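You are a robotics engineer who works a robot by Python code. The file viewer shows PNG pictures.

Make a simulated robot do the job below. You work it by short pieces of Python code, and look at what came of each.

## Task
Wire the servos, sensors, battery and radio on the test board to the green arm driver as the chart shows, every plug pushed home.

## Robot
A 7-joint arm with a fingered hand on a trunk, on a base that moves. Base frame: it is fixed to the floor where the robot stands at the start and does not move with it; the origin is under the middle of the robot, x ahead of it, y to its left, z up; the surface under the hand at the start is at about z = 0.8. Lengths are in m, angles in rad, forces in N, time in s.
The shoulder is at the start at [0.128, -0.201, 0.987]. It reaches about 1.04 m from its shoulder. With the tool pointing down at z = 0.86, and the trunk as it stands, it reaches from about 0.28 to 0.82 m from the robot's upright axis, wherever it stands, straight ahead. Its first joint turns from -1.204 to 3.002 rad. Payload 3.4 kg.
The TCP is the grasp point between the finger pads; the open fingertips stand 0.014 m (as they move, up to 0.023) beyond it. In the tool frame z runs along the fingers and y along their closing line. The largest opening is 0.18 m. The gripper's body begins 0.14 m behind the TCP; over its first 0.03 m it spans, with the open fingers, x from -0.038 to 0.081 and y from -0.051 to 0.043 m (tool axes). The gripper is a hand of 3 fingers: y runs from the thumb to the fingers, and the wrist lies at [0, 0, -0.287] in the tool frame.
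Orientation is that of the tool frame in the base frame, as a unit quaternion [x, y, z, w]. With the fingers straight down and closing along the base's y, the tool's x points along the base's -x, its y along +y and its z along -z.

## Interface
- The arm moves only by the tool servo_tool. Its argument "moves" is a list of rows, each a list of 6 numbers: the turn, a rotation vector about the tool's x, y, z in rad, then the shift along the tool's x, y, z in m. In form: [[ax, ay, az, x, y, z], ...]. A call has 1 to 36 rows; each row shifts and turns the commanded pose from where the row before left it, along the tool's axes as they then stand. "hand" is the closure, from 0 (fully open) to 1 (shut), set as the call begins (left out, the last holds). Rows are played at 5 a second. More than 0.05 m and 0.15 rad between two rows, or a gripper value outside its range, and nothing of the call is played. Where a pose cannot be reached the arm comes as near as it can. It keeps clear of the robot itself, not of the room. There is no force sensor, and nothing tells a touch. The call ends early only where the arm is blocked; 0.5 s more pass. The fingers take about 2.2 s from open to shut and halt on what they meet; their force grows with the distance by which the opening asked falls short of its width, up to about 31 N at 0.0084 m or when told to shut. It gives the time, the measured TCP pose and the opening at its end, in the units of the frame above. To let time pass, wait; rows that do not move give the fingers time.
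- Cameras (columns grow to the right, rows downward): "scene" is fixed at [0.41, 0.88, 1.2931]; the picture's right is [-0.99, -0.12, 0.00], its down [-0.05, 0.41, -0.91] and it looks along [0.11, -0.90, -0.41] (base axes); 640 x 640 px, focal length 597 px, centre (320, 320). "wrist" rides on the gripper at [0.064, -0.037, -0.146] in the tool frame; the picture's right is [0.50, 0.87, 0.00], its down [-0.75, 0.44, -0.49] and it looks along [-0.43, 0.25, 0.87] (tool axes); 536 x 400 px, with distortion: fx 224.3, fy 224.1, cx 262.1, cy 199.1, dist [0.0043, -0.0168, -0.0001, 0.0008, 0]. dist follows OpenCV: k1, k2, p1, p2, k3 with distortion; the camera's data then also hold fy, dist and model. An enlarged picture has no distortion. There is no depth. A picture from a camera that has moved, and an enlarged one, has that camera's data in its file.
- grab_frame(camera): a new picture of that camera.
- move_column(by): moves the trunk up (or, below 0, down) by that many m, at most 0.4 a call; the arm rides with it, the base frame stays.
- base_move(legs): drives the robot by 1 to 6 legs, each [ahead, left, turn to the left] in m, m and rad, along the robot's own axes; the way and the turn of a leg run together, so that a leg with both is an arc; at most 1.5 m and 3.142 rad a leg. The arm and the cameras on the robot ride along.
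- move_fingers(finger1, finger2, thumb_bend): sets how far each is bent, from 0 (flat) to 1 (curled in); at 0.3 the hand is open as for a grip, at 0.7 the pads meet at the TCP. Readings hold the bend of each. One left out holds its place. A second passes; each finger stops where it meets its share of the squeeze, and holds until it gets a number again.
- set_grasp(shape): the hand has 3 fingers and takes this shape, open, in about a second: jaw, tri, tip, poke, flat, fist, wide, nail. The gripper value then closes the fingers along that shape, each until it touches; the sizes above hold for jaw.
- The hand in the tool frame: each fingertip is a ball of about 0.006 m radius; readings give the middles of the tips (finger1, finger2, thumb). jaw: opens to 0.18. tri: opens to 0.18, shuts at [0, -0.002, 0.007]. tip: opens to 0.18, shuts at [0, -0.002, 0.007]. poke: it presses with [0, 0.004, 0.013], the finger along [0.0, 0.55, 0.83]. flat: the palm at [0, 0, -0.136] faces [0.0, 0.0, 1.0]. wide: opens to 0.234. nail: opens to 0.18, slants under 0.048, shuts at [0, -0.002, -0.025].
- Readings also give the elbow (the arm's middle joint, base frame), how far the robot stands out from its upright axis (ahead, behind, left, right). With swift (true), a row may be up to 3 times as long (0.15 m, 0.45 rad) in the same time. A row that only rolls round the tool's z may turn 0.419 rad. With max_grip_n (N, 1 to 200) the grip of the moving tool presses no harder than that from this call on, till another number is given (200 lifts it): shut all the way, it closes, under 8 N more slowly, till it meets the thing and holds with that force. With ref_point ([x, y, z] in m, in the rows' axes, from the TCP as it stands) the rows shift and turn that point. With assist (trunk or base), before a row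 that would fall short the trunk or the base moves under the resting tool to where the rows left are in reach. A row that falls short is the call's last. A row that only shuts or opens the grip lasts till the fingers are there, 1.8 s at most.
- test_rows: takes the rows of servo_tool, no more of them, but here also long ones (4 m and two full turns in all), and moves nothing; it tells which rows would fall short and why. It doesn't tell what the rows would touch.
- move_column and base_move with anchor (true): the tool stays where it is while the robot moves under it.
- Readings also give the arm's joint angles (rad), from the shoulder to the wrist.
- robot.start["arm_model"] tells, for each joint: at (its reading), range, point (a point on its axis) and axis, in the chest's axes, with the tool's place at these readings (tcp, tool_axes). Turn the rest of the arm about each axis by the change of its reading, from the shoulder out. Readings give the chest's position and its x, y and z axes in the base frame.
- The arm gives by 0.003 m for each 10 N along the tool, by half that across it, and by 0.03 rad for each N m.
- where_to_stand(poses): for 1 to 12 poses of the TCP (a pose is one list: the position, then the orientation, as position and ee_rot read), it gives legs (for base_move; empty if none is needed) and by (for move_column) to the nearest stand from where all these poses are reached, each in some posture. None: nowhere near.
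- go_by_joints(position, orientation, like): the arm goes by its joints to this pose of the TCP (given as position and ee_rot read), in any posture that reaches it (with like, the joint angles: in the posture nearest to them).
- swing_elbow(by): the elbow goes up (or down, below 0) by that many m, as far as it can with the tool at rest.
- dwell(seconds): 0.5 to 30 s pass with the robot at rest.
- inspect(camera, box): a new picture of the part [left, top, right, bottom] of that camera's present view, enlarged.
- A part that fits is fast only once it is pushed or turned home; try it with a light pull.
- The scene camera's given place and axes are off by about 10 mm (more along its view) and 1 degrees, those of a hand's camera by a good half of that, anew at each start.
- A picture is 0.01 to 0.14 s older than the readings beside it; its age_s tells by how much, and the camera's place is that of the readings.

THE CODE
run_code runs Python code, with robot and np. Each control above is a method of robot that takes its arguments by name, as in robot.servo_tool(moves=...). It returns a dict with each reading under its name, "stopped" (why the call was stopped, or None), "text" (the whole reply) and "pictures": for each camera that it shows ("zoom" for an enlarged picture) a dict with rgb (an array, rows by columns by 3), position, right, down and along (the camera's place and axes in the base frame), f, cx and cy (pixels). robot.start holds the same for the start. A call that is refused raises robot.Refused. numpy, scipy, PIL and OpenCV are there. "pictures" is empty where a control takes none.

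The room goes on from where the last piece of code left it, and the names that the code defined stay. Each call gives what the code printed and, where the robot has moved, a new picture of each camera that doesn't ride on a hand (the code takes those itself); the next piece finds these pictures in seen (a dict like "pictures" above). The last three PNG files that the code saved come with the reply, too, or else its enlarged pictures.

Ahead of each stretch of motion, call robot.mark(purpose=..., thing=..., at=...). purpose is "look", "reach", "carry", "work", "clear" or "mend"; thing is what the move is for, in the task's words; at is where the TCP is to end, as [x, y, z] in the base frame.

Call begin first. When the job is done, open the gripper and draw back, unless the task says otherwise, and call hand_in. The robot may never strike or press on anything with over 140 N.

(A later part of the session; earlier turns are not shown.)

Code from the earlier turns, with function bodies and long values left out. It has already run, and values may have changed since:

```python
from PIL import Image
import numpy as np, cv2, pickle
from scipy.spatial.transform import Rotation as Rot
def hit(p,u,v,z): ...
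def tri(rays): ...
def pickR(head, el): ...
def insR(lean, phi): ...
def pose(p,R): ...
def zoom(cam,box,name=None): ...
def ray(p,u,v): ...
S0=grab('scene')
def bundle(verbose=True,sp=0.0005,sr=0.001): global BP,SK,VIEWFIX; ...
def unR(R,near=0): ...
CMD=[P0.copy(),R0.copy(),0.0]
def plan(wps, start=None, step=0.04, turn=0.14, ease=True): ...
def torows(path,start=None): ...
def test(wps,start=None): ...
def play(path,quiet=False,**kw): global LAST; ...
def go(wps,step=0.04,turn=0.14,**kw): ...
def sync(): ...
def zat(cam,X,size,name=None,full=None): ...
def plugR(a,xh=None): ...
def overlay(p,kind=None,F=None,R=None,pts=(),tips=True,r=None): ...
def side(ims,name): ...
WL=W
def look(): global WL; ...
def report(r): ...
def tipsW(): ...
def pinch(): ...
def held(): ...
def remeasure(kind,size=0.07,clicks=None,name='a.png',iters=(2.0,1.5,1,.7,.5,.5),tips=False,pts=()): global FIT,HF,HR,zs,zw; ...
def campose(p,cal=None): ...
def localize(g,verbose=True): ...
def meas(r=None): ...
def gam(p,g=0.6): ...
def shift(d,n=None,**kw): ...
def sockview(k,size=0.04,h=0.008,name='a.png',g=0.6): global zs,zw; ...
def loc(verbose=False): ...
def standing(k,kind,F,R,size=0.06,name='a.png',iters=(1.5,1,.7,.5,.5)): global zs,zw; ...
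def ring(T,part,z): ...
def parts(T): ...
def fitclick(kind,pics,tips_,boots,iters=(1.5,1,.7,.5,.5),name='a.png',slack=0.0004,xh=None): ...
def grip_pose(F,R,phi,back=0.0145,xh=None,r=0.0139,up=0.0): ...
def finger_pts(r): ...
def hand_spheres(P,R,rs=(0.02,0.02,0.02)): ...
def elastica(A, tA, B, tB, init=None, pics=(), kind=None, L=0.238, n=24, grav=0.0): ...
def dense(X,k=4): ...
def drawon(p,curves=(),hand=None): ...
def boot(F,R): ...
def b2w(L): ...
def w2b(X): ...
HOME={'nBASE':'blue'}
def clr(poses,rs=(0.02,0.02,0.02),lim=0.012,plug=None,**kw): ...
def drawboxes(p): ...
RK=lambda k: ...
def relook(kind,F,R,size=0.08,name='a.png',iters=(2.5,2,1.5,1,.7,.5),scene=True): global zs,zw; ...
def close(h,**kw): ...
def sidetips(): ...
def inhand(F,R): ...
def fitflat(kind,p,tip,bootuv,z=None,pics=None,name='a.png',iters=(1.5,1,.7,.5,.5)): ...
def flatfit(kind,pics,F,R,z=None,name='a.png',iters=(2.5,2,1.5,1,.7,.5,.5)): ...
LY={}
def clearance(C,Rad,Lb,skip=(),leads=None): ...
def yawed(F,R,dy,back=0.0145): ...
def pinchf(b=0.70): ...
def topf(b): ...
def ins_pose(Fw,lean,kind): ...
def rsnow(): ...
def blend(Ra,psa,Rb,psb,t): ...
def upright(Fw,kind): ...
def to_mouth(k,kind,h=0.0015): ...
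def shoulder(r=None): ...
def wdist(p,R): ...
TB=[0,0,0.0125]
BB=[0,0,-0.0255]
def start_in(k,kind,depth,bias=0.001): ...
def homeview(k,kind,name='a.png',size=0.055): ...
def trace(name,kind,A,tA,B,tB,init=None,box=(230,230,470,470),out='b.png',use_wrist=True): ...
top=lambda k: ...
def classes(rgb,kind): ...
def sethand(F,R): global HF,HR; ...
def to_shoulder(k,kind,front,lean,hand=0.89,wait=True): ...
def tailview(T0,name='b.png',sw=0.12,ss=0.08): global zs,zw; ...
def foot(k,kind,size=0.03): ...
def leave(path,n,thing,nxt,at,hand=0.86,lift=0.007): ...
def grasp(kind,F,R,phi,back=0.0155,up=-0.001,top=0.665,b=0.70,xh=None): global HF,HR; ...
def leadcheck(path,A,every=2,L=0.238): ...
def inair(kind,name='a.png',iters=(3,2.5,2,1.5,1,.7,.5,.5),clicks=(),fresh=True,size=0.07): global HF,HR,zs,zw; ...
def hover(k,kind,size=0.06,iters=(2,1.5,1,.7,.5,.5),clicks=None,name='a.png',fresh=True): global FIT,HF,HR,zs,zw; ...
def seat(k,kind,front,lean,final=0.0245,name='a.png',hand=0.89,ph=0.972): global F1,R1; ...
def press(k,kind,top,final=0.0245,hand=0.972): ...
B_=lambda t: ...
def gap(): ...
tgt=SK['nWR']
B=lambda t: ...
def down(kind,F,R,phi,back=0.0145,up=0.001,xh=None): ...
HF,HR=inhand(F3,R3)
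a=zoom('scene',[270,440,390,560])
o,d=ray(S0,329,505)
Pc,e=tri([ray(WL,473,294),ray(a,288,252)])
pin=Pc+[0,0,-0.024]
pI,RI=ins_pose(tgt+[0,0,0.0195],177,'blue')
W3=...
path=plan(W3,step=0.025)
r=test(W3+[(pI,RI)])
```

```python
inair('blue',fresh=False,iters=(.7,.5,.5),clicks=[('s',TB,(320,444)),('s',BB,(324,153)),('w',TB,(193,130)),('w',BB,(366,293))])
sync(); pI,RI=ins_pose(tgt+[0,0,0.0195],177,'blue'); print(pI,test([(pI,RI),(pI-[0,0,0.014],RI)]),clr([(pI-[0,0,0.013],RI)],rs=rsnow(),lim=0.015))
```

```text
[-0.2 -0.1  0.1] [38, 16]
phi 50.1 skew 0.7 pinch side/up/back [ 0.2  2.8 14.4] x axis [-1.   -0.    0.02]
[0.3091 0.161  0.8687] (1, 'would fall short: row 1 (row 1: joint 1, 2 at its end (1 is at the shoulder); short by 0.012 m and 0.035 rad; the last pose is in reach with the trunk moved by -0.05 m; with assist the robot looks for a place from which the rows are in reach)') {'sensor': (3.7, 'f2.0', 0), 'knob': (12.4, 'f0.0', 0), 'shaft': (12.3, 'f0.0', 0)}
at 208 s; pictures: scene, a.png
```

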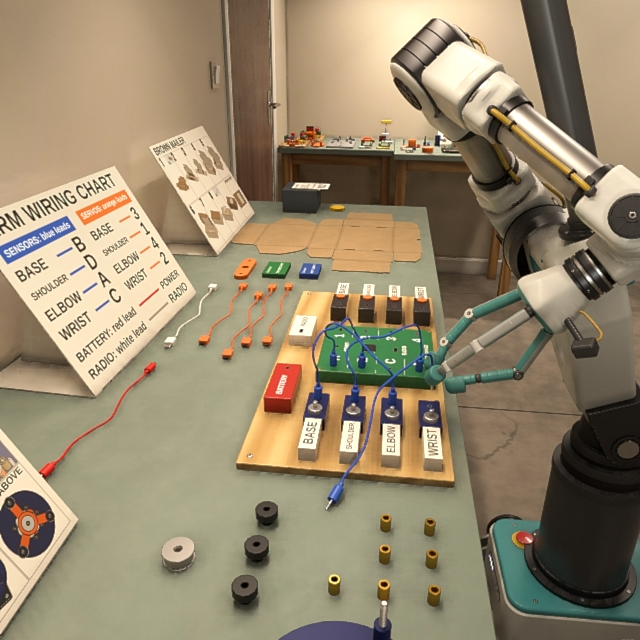

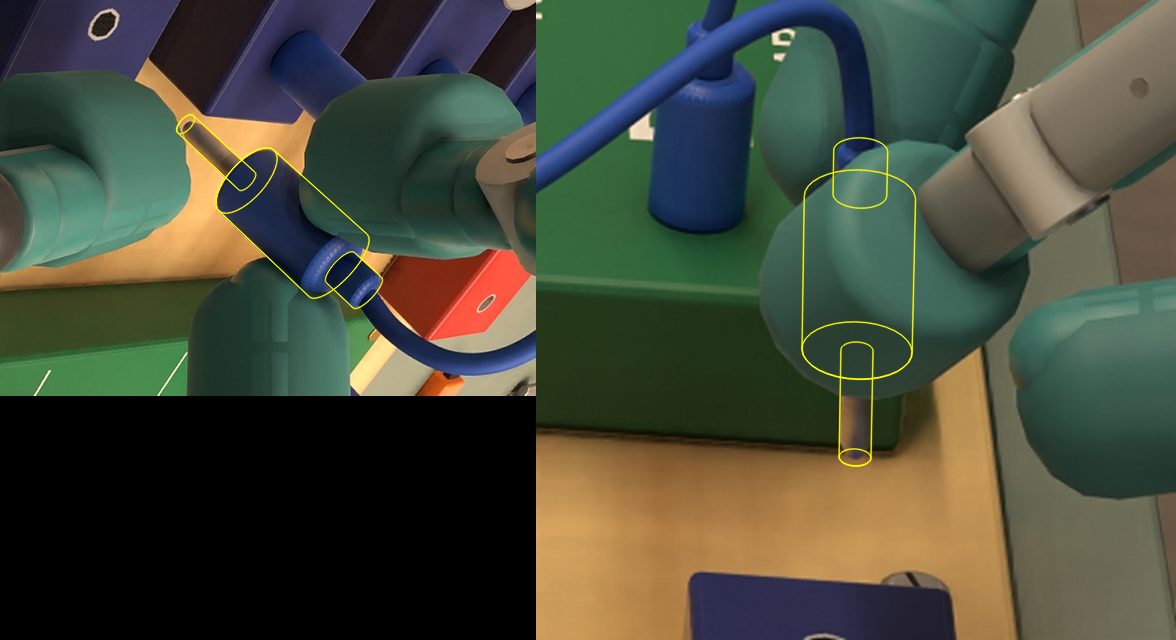

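```python
def tst(wps):
    path=plan(wps,step=0.01,ease=False); return robot.test_rows(moves=torows(path))['text'].split('\nfingertips')[0][:150]
for ln in (172,180,183,186,190):
    for dphi in (0,3):
        p_,R_=ins_pose(tgt+[0,0,0.0195],ln,'blue'); ax=np.array([-np.sin(np.radians(ln)),np.cos(np.radians(ln)),0])
        R_=Rot.from_rotvec(-ax*np.radians(dphi)).as_matrix()@R_; p_=tgt+[0,0,0.0055]-R_@(HF+0.014*HR[:,2])
        print(ln,dphi,round(np.degrees(np.arccos(-R_[2,2])),1),tst([(p_,R_),(p_-[0,0,0.016],R_)]))
print([ (j['range']) for j in robot.start['arm_model']['joints']] if 'joints' in robot.start['arm_model'] else robot.start['arm_model'])
```

```text
172 0 50.1 would fall short: row 2, 3, 4 (row 2: joint 1, 2 at its end (1 is at the shoulder); short by 0.01 m and 0.035 rad; the last pose is in reach with the 
172 3 47.1 would fall short: row 3, 4 (row 3: joint 1, 2 at its end (1 is at the shoulder); short by 0.009 m and 0.0 rad; the last pose is in reach with the trun
180 0 50.1 would fall short: row 2, 3, 4 (row 2: the arm would meet the robot's body; short by 0.003 m and 0.017 rad; the last pose is in reach with the trunk mo
180 3 47.1 would fall short: row 3, 4 (row 3: the arm would meet the robot's body; short by 0.003 m and 0.0 rad; the last pose is in reach with the trunk moved b
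183 0 50.1 would fall short: row 2, 3, 4 (row 2: the arm would meet the robot's body; short by 0.009 m and 0.052 rad; the last pose is in reach with the trunk mo
183 3 47.1 would fall short: row 2, 3, 4 (row 2: the arm would meet the robot's body; short by 0.006 m and 0.017 rad; the last pose is in reach with the trunk mo
186 0 50.1 would fall short: row 2, 3, 4 (row 2: the arm would meet the robot's body; short by 0.009 m and 0.07 rad; the last pose is in reach with the trunk mov
186 3 47.1 would fall short: row 2, 4 (row 2: the arm would meet the robot's body; short by 0.009 m and 0.052 rad; the last pose is in reach with the trunk moved
190 0 50.1 would fall short: row 1, 2, 4 (row 1: the arm would meet the robot's body; short by 0.003 m and 0.052 rad; the last pose is in reach with the trunk mo
190 3 47.1 would fall short: row 2, 4 (row 2: the arm would meet the robot's body; short by 0.009 m and 0.087 rad; the last pose is in reach with the trunk moved
{'at': [2.84157, 0.81175, -1.66295, 1.7188, -0.84212, 2.00887, 2.6152], 'range': [[-1.15192, 2.96706], [-0.40143, 2.56563], [-2.56563, 2.56563], [0.03491, 2.51327], [-2.86234, 2.86234], [-2.00713, 2.00713], [-3.00197, 3.00197]], 'point': [[0.0152, -0.1218, -0.0001], [0.015, -0.1967, 0.0002], [0.0381, -0.2802, 0.0765], [0.1013, -0.453, 0.2759], [0.1394, -0.3833, 0.3633], [0.1507, -0.16, 0.4762], [0.1711, -0.1604, 0.4251]], 'axis': [[-0.0016, -1.0, 0.004], [0.9567, -0.0027, -0.2912], [0.1992, -0.7232, 0.6613], [-0.9331, 0.0662, 0.3536], [0.2668, 0.7866, 0.5568], [-0.8012, 0.5021, -0.3254], [0.3718, -0.0082, -0.9283]], 'slides': [False, False, False, False, False, False, False], 'tcp': [0.2575, -0.1623, 0.2096], 'tool_axes': [[-0.9283, -0.0003, -0.3718], [0.0028, 1.0, -0.0077], [0.3718, -0.0082, -0.9283]]}
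at 208 s; pictures: scene
```

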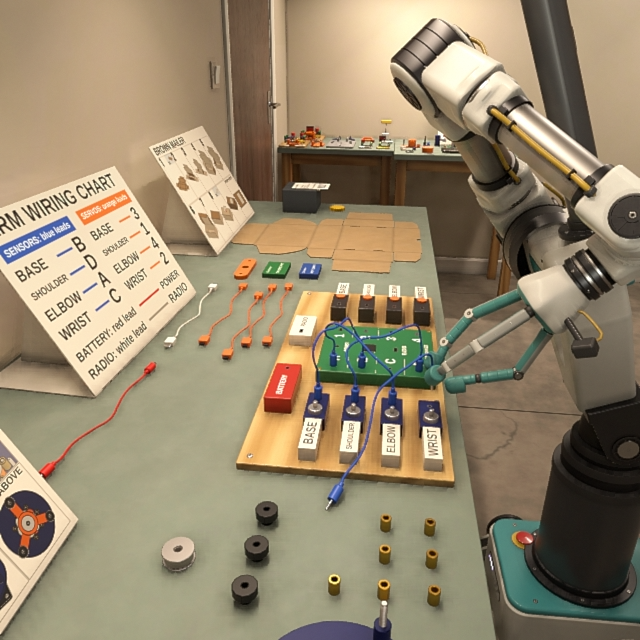

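```python
pa,Ra=ins_pose(SK['nWR']+[0,0,0.005],177,'blue')
pc,Rc=ins_pose(SK['C']+[0,0,0.005],-90,'blue'); pr,Rr=ins_pose(SK['RADIO']+[0,0,0.003],180,'blue')
pw,Rw=grip_pose(np.array([0.7655,-0.034,0.8045]),plugR([0,1,0]),43)
for nm,ps in (('nWR',[(pa,Ra)]),('C',[(pc,Rc)]),('RADIO',[(pr,Rr)]),('all',[(pa,Ra),(pc,Rc),(pr,Rr),(pw,Rw)])):
    r=robot.where_to_stand(poses=[pose(*x) for x in ps]); print(nm,r['text'].split('\nclock')[0][:300])
```

```text
nWR legs: []
by: -0.1
C legs: []
by: 0.0
RADIO legs: []
by: 0.2
all legs: [[0.0, -0.15, 0.0], [0.0, 0.0, 0.524]]
by: 0.1
at 208 s; pictures: scene
```

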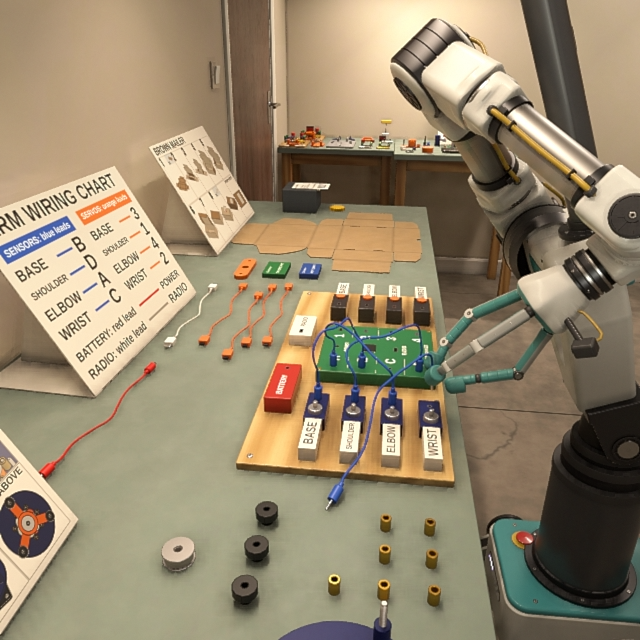

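```python
for d in (0.03,0.05,0.075,0.1):
    D=np.array([d,0,0]); print(d,'nWR',test([(pa+D+[0,0,0.04],Ra),(pa+D,Ra)])[1][:110]); print('   RADIO',test([(pr+D+[0,0.05,0.1],Rr),(pr+D,Rr)])[1][:110])
    print('   white pick',test([(pw+D+[-0.1,0,0.15],Rw,180),(pw+D,Rw,180)])[1][:110])
```

```text
0.03 nWR every row is in reach
   RADIO would fall short: row 1, 2, 3 (row 1: the arm would meet the robot's body; short by 0.072 m and 0.052 rad; the
   white pick every row is in reach
0.05 nWR every row is in reach
   RADIO would fall short: row 1, 2, 3 (row 1: the arm would meet the robot's body; short by 0.069 m and 0.052 rad; the
   white pick every row is in reach
0.075 nWR every row is in reach
   RADIO would fall short: row 2, 3 (row 2: the arm would meet the robot's body; short by 0.019 m and 0.0 rad; the last
   white pick every row is in reach
0.1 nWR every row is in reach
   RADIO would fall short: row 3 (row 3: the arm would meet the robot's body; short by 0.017 m and 0.0 rad; the last po
   white pick every row is in reach
at 208 s; pictures: scene
```

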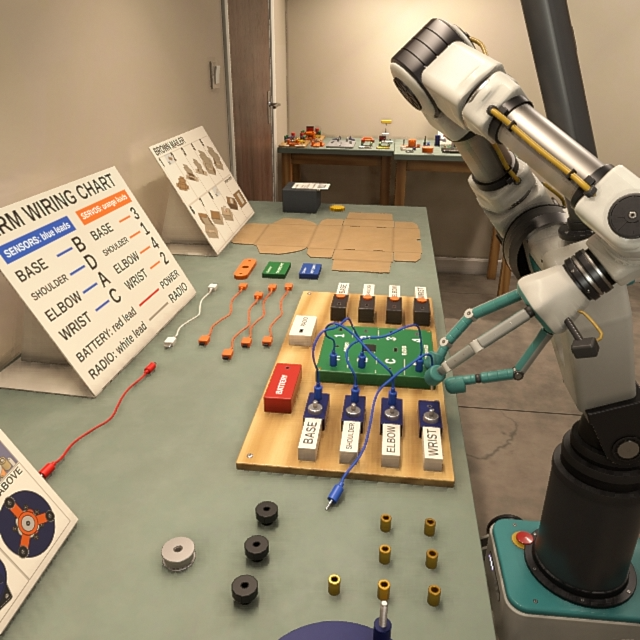

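```python
robot.mark(purpose='carry',thing='blue lead to the WRIST sensor',at=pI.tolist())
LAST=robot.base_move(legs=[[-0.05,0,0]],anchor=True); report(LAST); print(LAST['text'][-420:]); loc(); print(gap()); inair('blue',iters=(1.5,1,.7,.5,.5))
```

```text
t 209.8 stop None p [0.3097 0.1583 0.8901] err mm [-0.6 -2.3  1.6] (read [ 0.1 -2.9  0.5] ) mrad [ 0.7 -2.1 -2.5] q [ 2.78 -0.31 -1.44  2.02 -1.45  1.71 -0.8 ]
   bend [0.66, 0.67, 0.65] tips [[11.0, 7.0, 12.0], [-8.9, 6.6, 11.8], [-0.2, -18.0, 6.8]]
[-0.0089, 0.0066, 0.0118], [-0.0002, -0.018, 0.0068]]
joint angles: [2.78, -0.307, -1.445, 2.016, -1.447, 1.71, -0.798]
elbow: [0.3134, -0.0583, 1.2577]
trunk travel left (down, up): [-0.101, 0.441]
robot x, y, heading: [-0.0522, -0.0011, -0.004]
stands out: [0.453, 0.274, 0.272, 0.275]
chest position: [0.0607, -0.0006, 0.9948]
chest axes: [[0.9308, -0.0014, -0.3656], [0.0017, 1.0, 0.0005], [0.3656, -0.0011, 0.9308]]
  n 3 true err mm [-0.4 -1.4  0.8] front above [-0.4 -2.1 39. ]
0.01990502449131877
[ 0.1 -0.   0. ] [35, 8]
phi 43.4 skew -2.1 pinch side/up/back [ 0.7  3.6 15.5] x axis [-1.    0.03 -0.02]
at 210 s; pictures: scene, a.png
```

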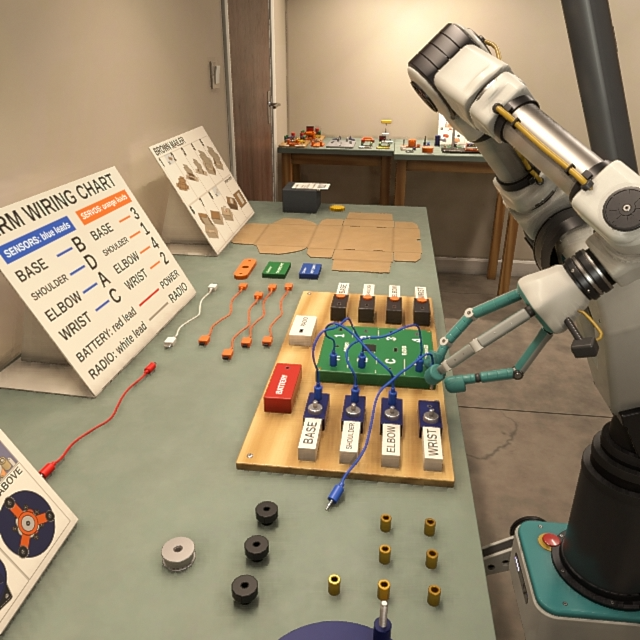

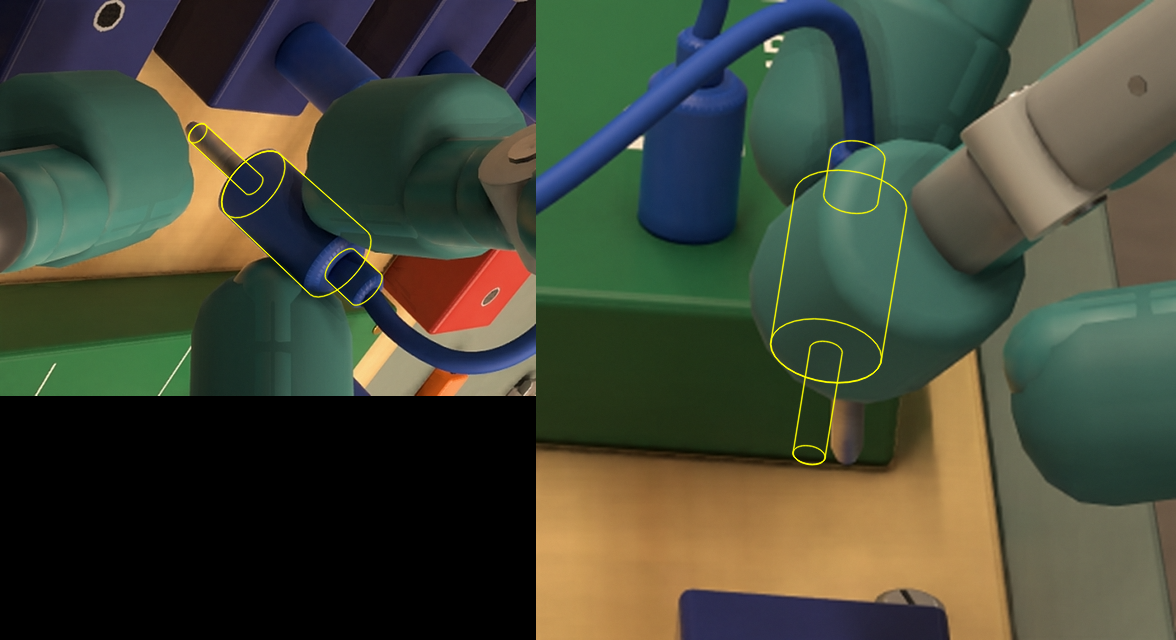

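```python
inair('blue',fresh=False,iters=(.5,.5),clicks=[('s',TB,(311,448)),('s',BB,(319,154)),('w',TB,(196,132)),('w',BB,(371,294))],name='b.png')
sync(); pI,RI=ins_pose(tgt+[0,0,0.019],177,'blue'); r=tst([(pI,RI),(pI-[0,0,0.016],RI)]); print(r)
if 'every row' in r:
    go([(pI,RI)],step=0.01); loc(); c=SK['nWR']+[0,0,0.021]; zw=zat('wrist',c,0.075,full=WL); zs=zat('scene',c,0.06); F,R=held()
    side([overlay(gam(p,0.7),'blue',F,R,pts=[SK['nWR']],tips=False) for p in (zw,zs)],'a.png'); print(np.round((F+0.014*R[:,2]-tgt)*1e3,1))
```

```text
[-0.1  0.1 -0.2] [41, 16]
phi 49.6 skew 0.1 pinch side/up/back [ 0.3  3.  14.4] x axis [-1.    0.01  0.01]
every row is in reach
t 211.2 stop None p [0.3095 0.1603 0.8685] err mm [ 0.7 -0.7  0.2] (read [ 1.6 -0.4 -0.1] ) mrad [-1.5 -2.3  2.7] q [ 2.8  -0.37 -1.48  2.06 -1.51  1.69 -0.68]
   bend [0.66, 0.67, 0.65] tips [[11.0, 7.0, 12.0], [-8.9, 6.6, 11.8], [-0.2, -18.0, 6.8]]
  n 8 true err mm [ 0.9  0.2 -0.3] front above [ 1.   0.2 18.8]
[1.  0.2 4.8]
at 211 s; pictures: scene, b.png, a.png
```

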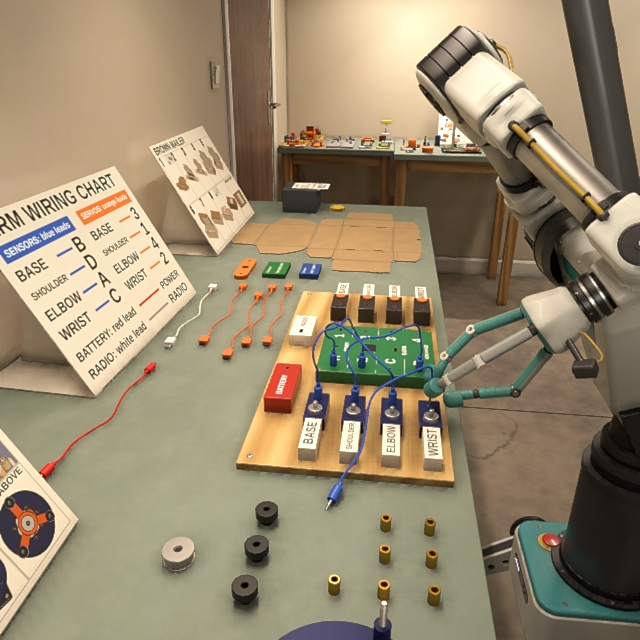

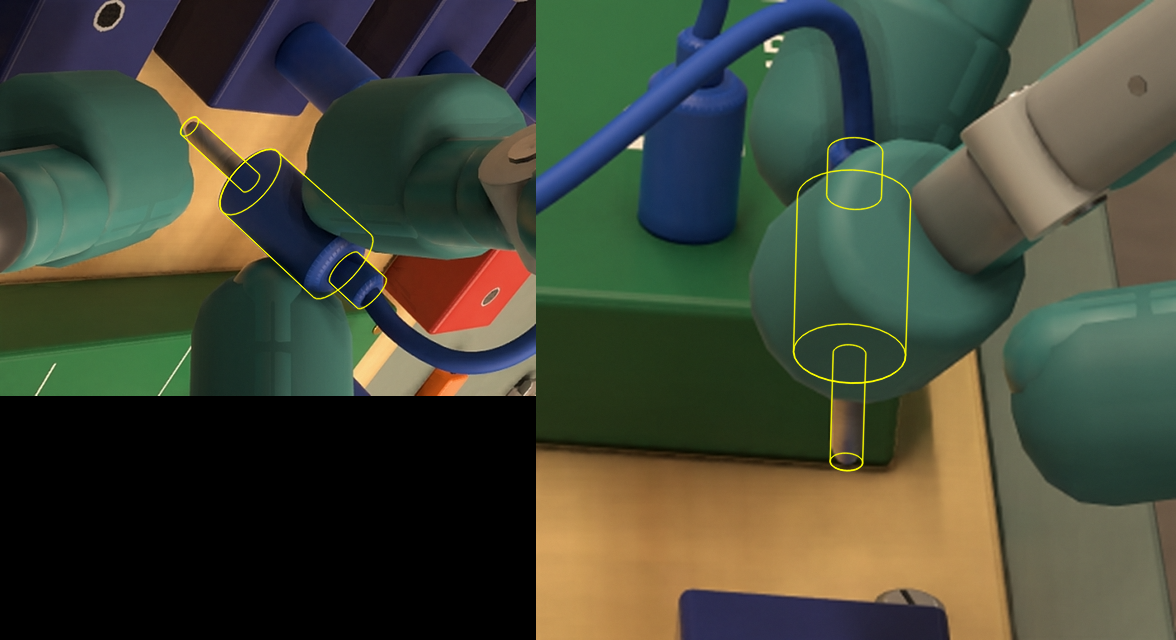

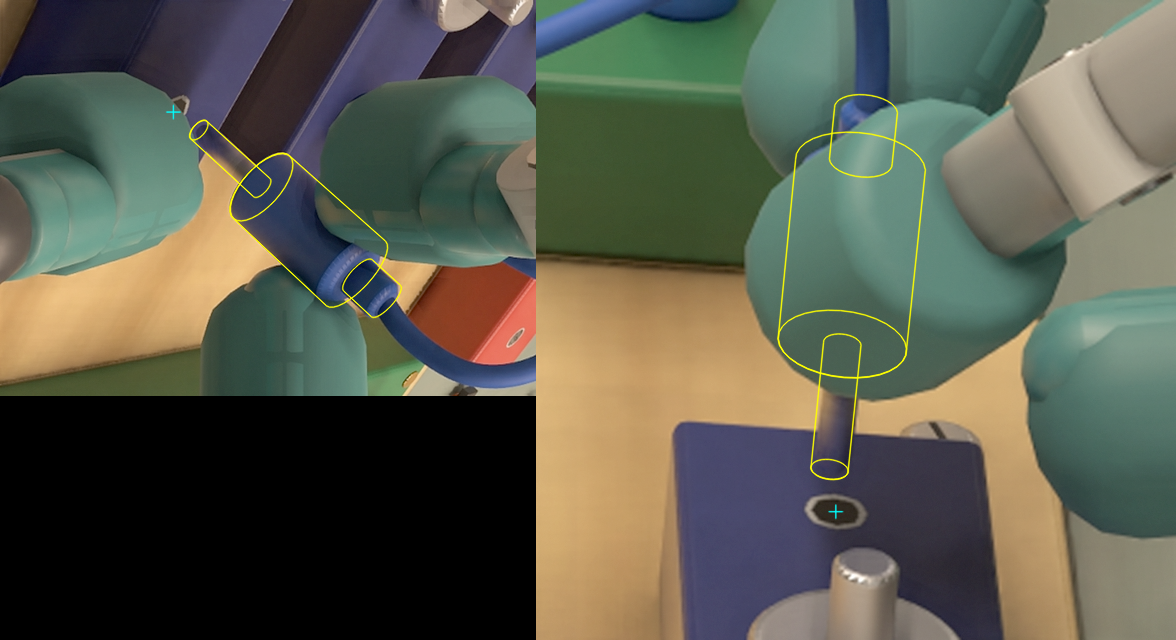

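```python
robot.mark(purpose='work',thing='blue lead plug into the WRIST sensor',at=(CMD[0]+[-0.001,0,-0.0135]).tolist())
def inview(k,kind,size=0.055,h=0.014):
    loc(); F,R=held(); sockview(k,size=size,h=h); print('front',np.round((F-SK[k])*1e3,1))
    side([overlay(gam(p,0.7),kind,F,R,pts=[SK[k]],tips=False) for p in (zw,zs)],'a.png')
start_in('nWR','blue',0.0085,bias=0.0005); inview('nWR','blue')
```

```text
t 212.5 stop None p [0.3076 0.1605 0.8559] err mm [-0.6 -0.6  1.2] (read [-1.3 -0.8  2. ] ) mrad [-0.3 -2.  -2.6] q [ 2.79 -0.4  -1.49  2.06 -1.52  1.68 -0.65]
   bend [0.66, 0.66, 0.65] tips [[10.6, 8.6, 11.8], [-10.0, 9.5, 12.1], [-0.2, -18.0, 6.8]]
  n 9 true err mm [-1.1  0.4  1.5] front above [-1.6  0.4  7. ]
front [-1.6  0.4  7. ]
at 213 s; pictures: scene, a.png
```

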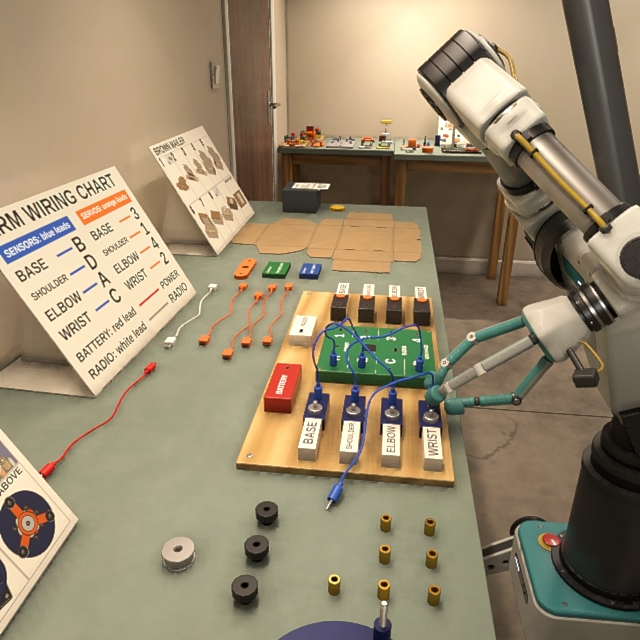

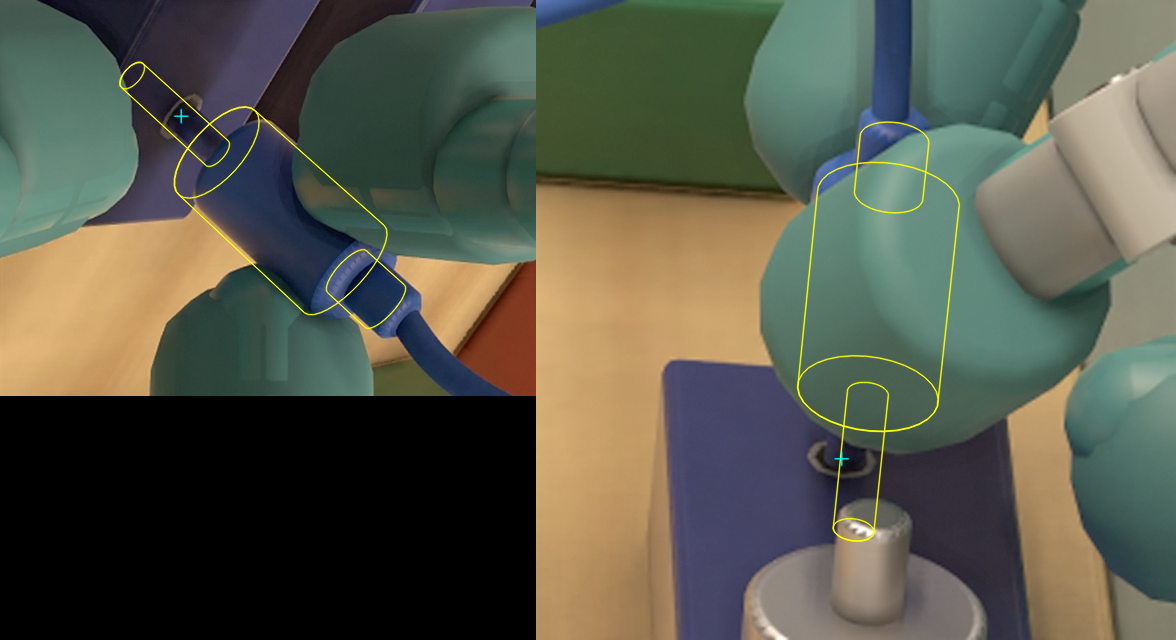

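```python
Rv=insR(205,0); r=test([(SK['nWR']+[0,0,0.045],Rv,295),(SK['nWR']+[0,0,0.02],Rv,295)]); print(r)
if 'every row' in r[1]:
    robot.mark(purpose='work',thing='press blue plug home in the WRIST sensor',at=(SK['nWR']+[0,0,0.03]).tolist())
    seat('nWR','blue',0.009,205,final=0.0225,ph=0.985)
    Image.fromarray(foot('nWR','blue')).save('c.png')
```

```text
(3, 'every row is in reach')
t 215.4 stop None p [0.325  0.1583 0.8763] err mm [-0.4 -2.5 -0.3] (read [-0.  -1.1  0.8] ) mrad [ 6.7  3.2 -6.3] q [ 2.28  0.02 -1.42  1.78 -1.2   1.64 -1.77]
   bend [0.65, 0.65, 0.65] tips [[14.7, 7.8, 8.1], [-14.7, 8.7, 7.2], [0.1, -16.1, 6.9]]
  n 6 true err mm [-0.8 -1.1 -0.4] front above [-3.2 -1.1 20.3]
front [0.6 0.3 9.6] top leans deg [1.4 2. ] [50, 19]
t 217.3 stop None p [0.3244 0.1624 0.8696] err mm [-1.2  1.3 14.7] (read [ 0.4  1.4 13. ] ) mrad [  6.4 -12.6  -3.6] q [ 2.27  0.01 -1.43  1.78 -1.22  1.63 -1.76]
   bend [0.7, 0.69, 0.76] tips [[7.2, 2.9, 7.7], [-6.1, 6.9, 7.4], [0.2, -0.7, 3.2]]
  n 3 true err mm [-1.2  2.1 14. ] front above [-3.   2.5 13. ]
tcp over socket [-0.9  2.3 36.5]
at 217 s; pictures: scene, b.png, a.png, c.png
```

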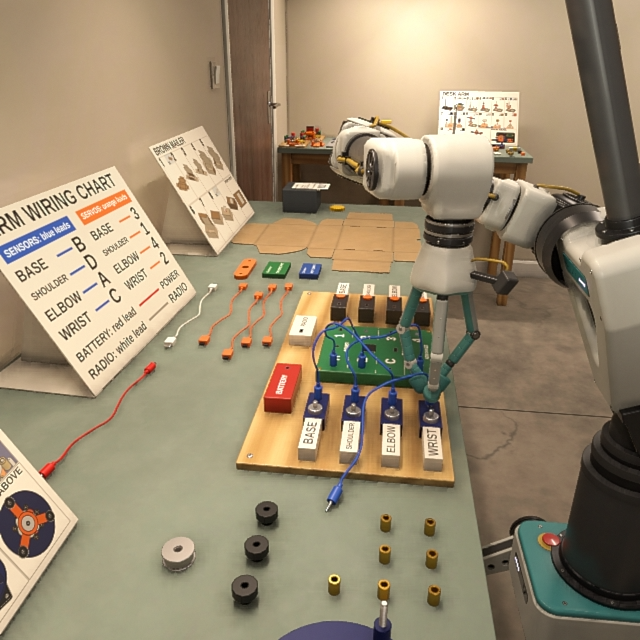

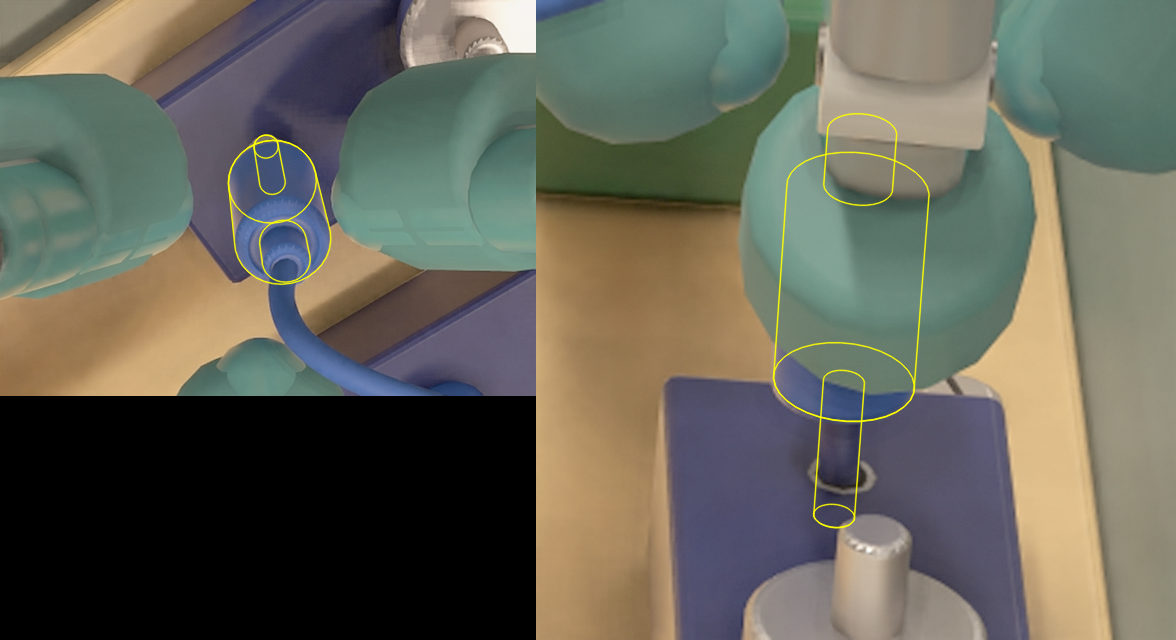

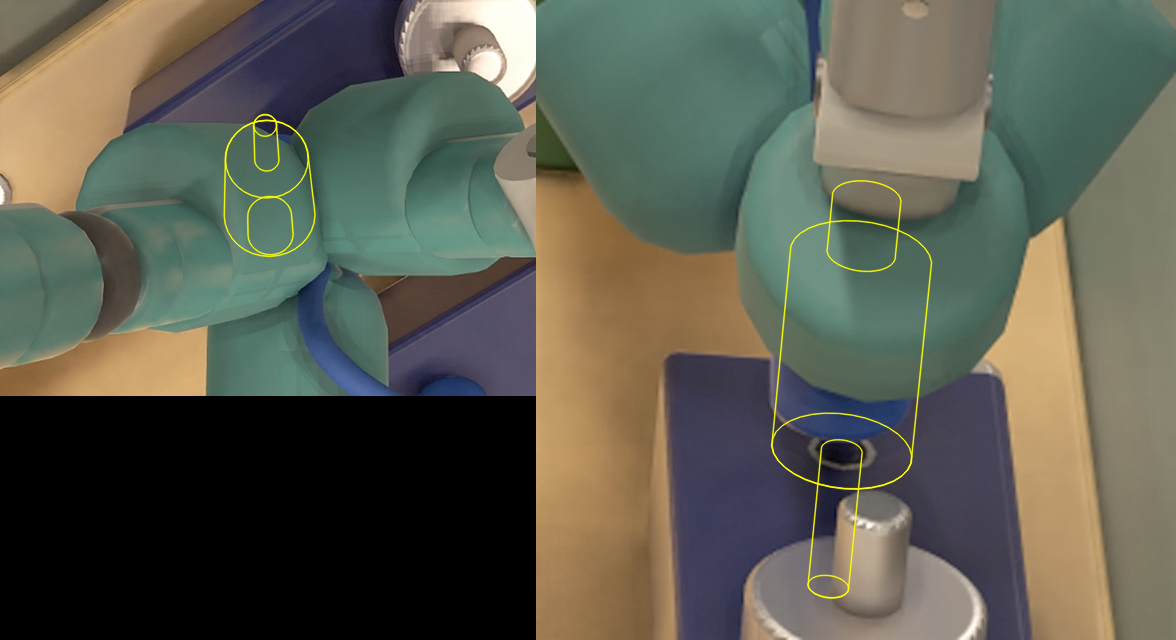

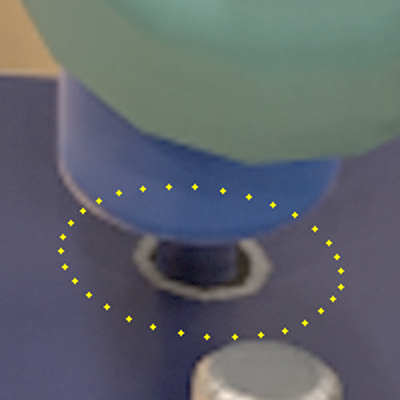

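```python
robot.mark(purpose='mend',thing='blue plug in the WRIST sensor',at=(SK['nWR']+[0,0,0.04]).tolist())
HOME.pop('nWR',None)
e=SK['nWR']+[0.0005,0,0.0053+0.02+0.0135]
play([(CMD[0]+(e-CMD[0])*t,CMD[1],CMD[2]) for t in (0.4,0.8,1)],hand=0.91); loc()
F1,R1=standing('nWR','blue',SK['nWR']+[0,0,0.0053],plugR([0,0,-1],[-np.sin(BP[2]),np.cos(BP[2]),0]),iters=(2,1.5,1,.7,.5)); print(np.round((tipsW()-SK['nWR'])*1e3,1))
```

```text
t 218.4 stop None p [0.3246 0.1607 0.8704] err mm [-1.3 -0.2 -0.8] (read [-0.8 -0.5 -0.7] ) mrad [-3.4 -3.  -1.8] q [ 2.27  0.01 -1.42  1.78 -1.21  1.64 -1.77]
   bend [0.66, 0.66, 0.67] tips [[13.3, 8.2, 7.7], [-14.4, 7.6, 7.9], [0.0, -15.8, 8.1]]
  n 2 true err mm [-1.9  1.  -1.6] front above [-3.8  0.9 13.7]
front [0.1 0.2 5.2] top leans deg [-1.4  2.2] [56, 13]
[[  0.5  16.5  29.6]
 [ 11.5  -8.9  29.2]
 [-15.8  -5.6  29.1]]
at 218 s; pictures: scene, a.png
```

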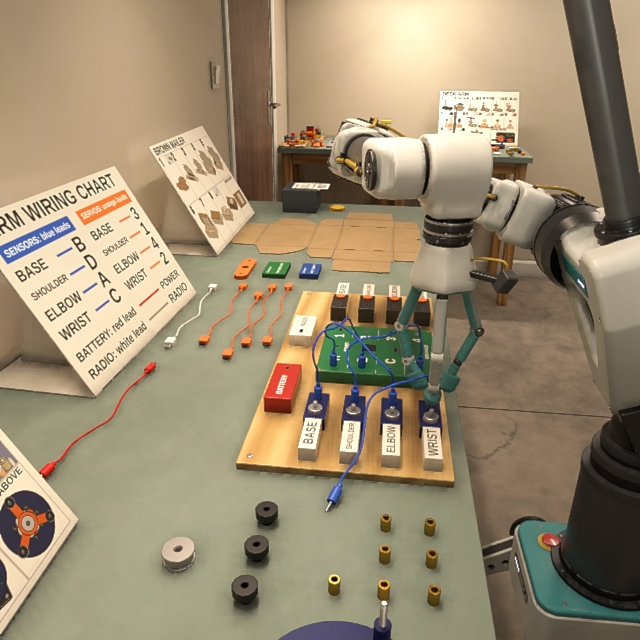

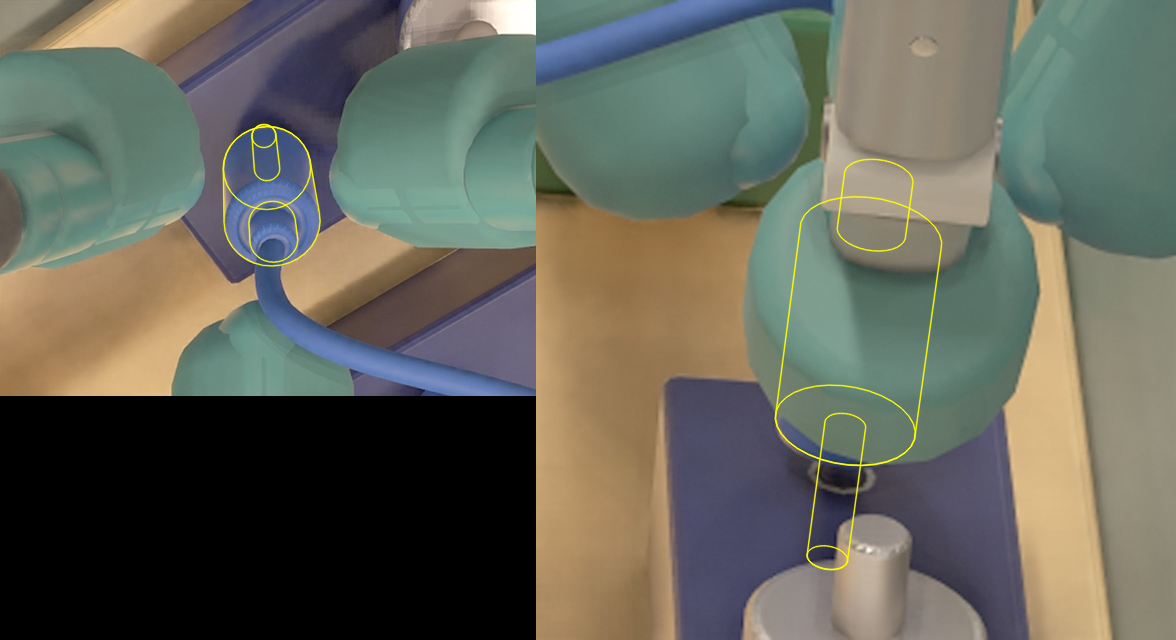

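```python
robot.mark(purpose='work',thing='press blue plug home in the WRIST sensor',at=(SK['nWR']+[0,0,0.03]).tolist())
sync(); a=SK['nWR']+[0,0.0002,0.0252+0.0055+0.0075]; e=SK['nWR']+[0.0005,-0.0006,0.0225]; R=insR(205,0); ps=CMD[2]
play([(a,R,ps),(a,R,ps)]+[(a+(e-a)*(i+1)/5,R,ps) for i in range(5)],hand=0.978); loc(); print(np.round((meas()[0]-SK['nWR'])*1e3,1)); homeview('nWR','blue')
Image.fromarray(foot('nWR','blue')).save('c.png')
```

```text
t 220.3 stop None p [0.3268 0.1606 0.8601] err mm [0.9 0.4 5.2] (read [ 0.4 -0.1  5.5] ) mrad [-0.4  0.8  2.5] q [ 2.28  0.01 -1.44  1.78 -1.21  1.62 -1.78]
   bend [0.7, 0.7, 0.68] tips [[6.9, 3.6, 6.0], [-6.6, 4.4, 6.3], [-0.2, -8.3, 6.1]]
  n 5 true err mm [-0.1  0.6  5.1] front above [-1.9 -0.3  4.1]
[ 0.4 -0.  27.6]
at 220 s; pictures: scene, a.png, c.png
```

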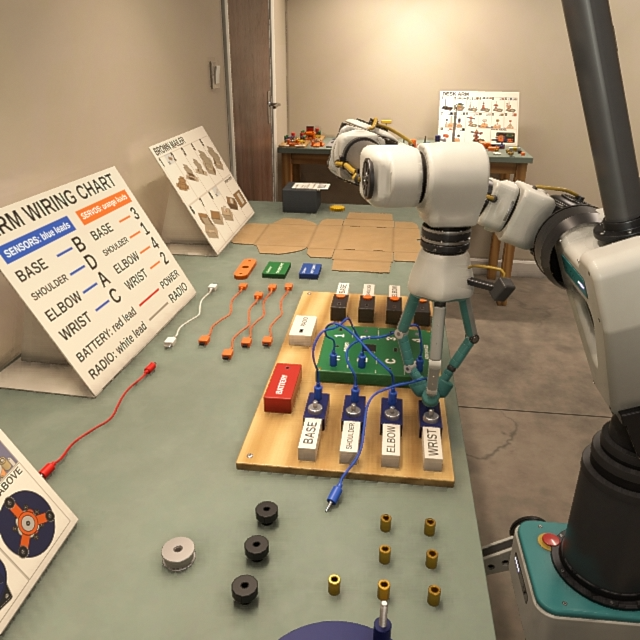

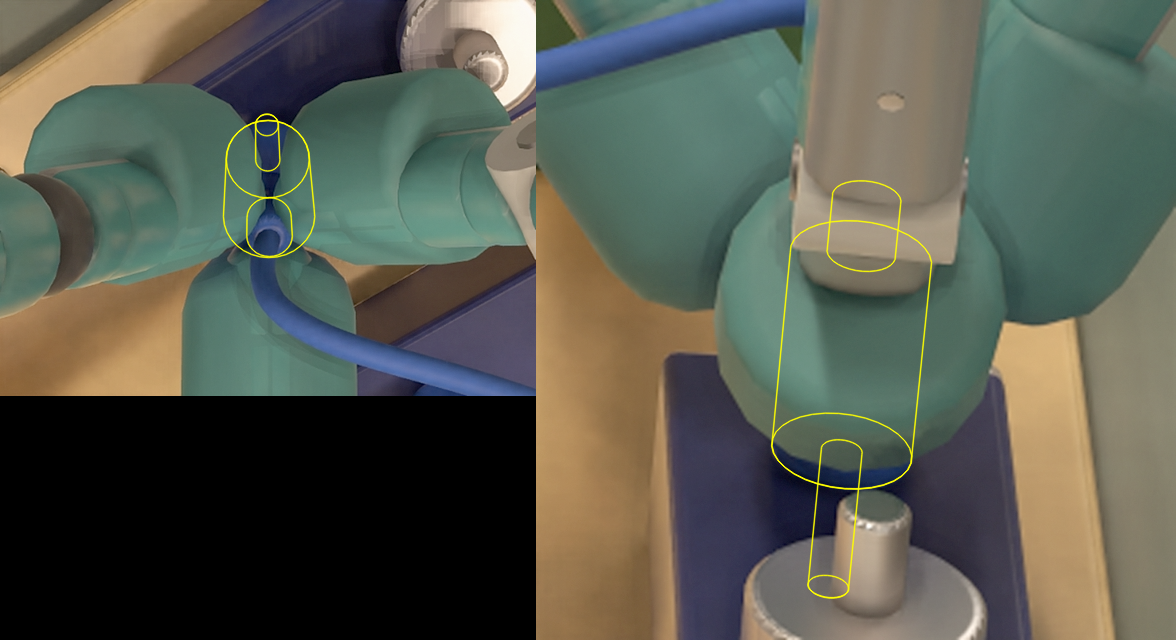

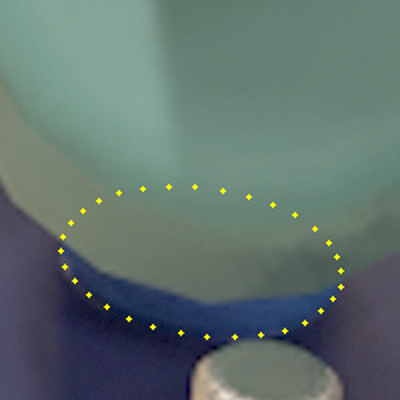

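```python
HOME['nWR']='blue'
T0=hit(S0,335,495,0.811); print(T0); tailview(T0,'b.png',sw=0.1,ss=0.08)
side([WL['rgb'],zoom('scene',[290,340,470,520])['rgb']],'a.png')
```

```text
[0.4441 0.33   0.811 ]
at 220 s; pictures: b.png, a.png
```

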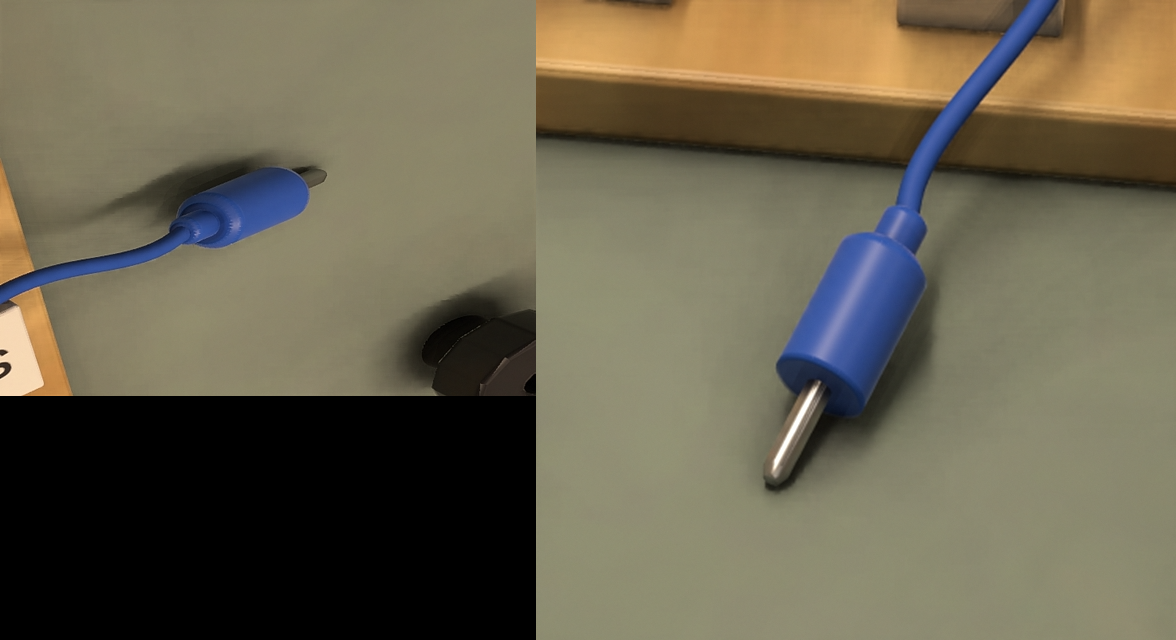

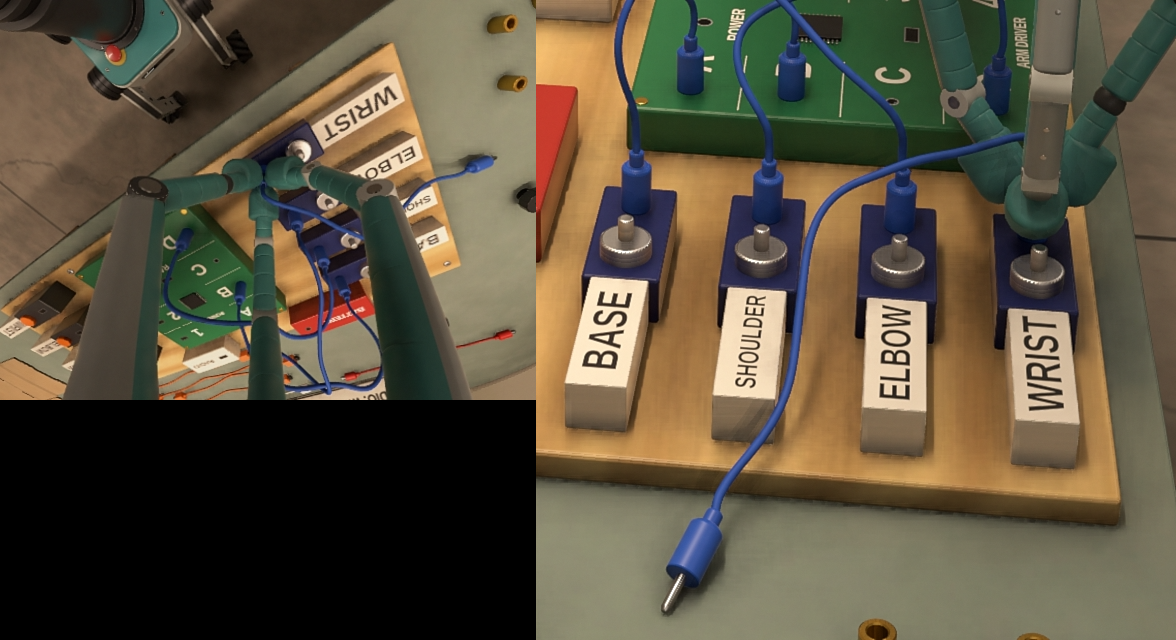

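```python
F2,R2=fitclick('blue',[zw,zs],[(319,177),(241,472)],[(181,232),(370,215)])
LY.pop('b4n',None); LY.pop('b4f',None)
for ph in (30,35,40):
    pG,RG=grip_pose(F2,R2,ph,back=0.015,r=0.0139); print(ph,clr([(pG,RG)],rs=(0.019,0.019,0.019),lim=0.02),wdist(pG,RG))
pG,RG=grip_pose(F2,R2,36,back=0.015,r=0.0139); psG=np.degrees(unR(RG,np.pi)[1]); print(psG)
HF,HR=RG.T@(F2-pG),RG.T@R2
for ln in (-100,-90,-80,-70):
    p_,R_=ins_pose(SK['C']+[0,0,0.007],ln,'blue'); print(ln,round(wdist(p_,R_),3),clr([(p_,R_)],rs=(0.012,0.012,0.0174),lim=0.015),test([(pG+[0,0,0.05],RG,psG),(p_+[0,0,0.1],R_,ln+90),(p_,R_,ln+90)])[1][:100])
```

```text
F [0.4482 0.3362 0.8059] head 68.0 pitch down 18.0 x [-0.9274  0.3741 -0.0005] off [-0.3  0.1 -0. ] [53, 103]
30 {'table': (2.6, 'f0.0', 0), 'board': (1.6, 'f0.0', 0), 'nlabel': (0.9, 'f0.1', 0)} 0.4562706238008549
35 {'table': (2.8, 'f0.0', 0), 'board': (3.5, 'f0.0', 0), 'nlabel': (0.4, 'f0.1', 0)} 0.47712950529158177
40 {'table': (3.0, 'f0.0', 0), 'board': (5.5, 'f0.0', 0), 'nlabel': (1.3, 'f0.1', 0)} 0.4993894099142844
158.023738160661
-100 0.303 {'driver': (1.5, 'f2.0', 0), 'lead b2': (-0.3, 'f0.1', 0)} every row is in reach
-90 0.331 {'driver': (1.5, 'f2.0', 0), 'lead b1': (12.2, 'f1.1', 0), 'lead b2': (4.6, 'f0.1', 0)} every row is in reach
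-80 0.36 {'driver': (1.5, 'f2.0', 0), 'chip': (11.5, 'f2.1', 0), 'lead b1': (9.6, 'f1.1', 0), 'lead b2': (9.4, 'f0.1', 0)} every row is in reach
-70 0.39 {'driver': (1.5, 'f2.0', 0), 'chip': (6.7, 'f2.1', 0), 'lead b1': (9.0, 'f1.1', 0), 'lead b2': (14.7, 'f0.1', 0)} every row is in reach
at 220 s; pictures: scene, a.png
```

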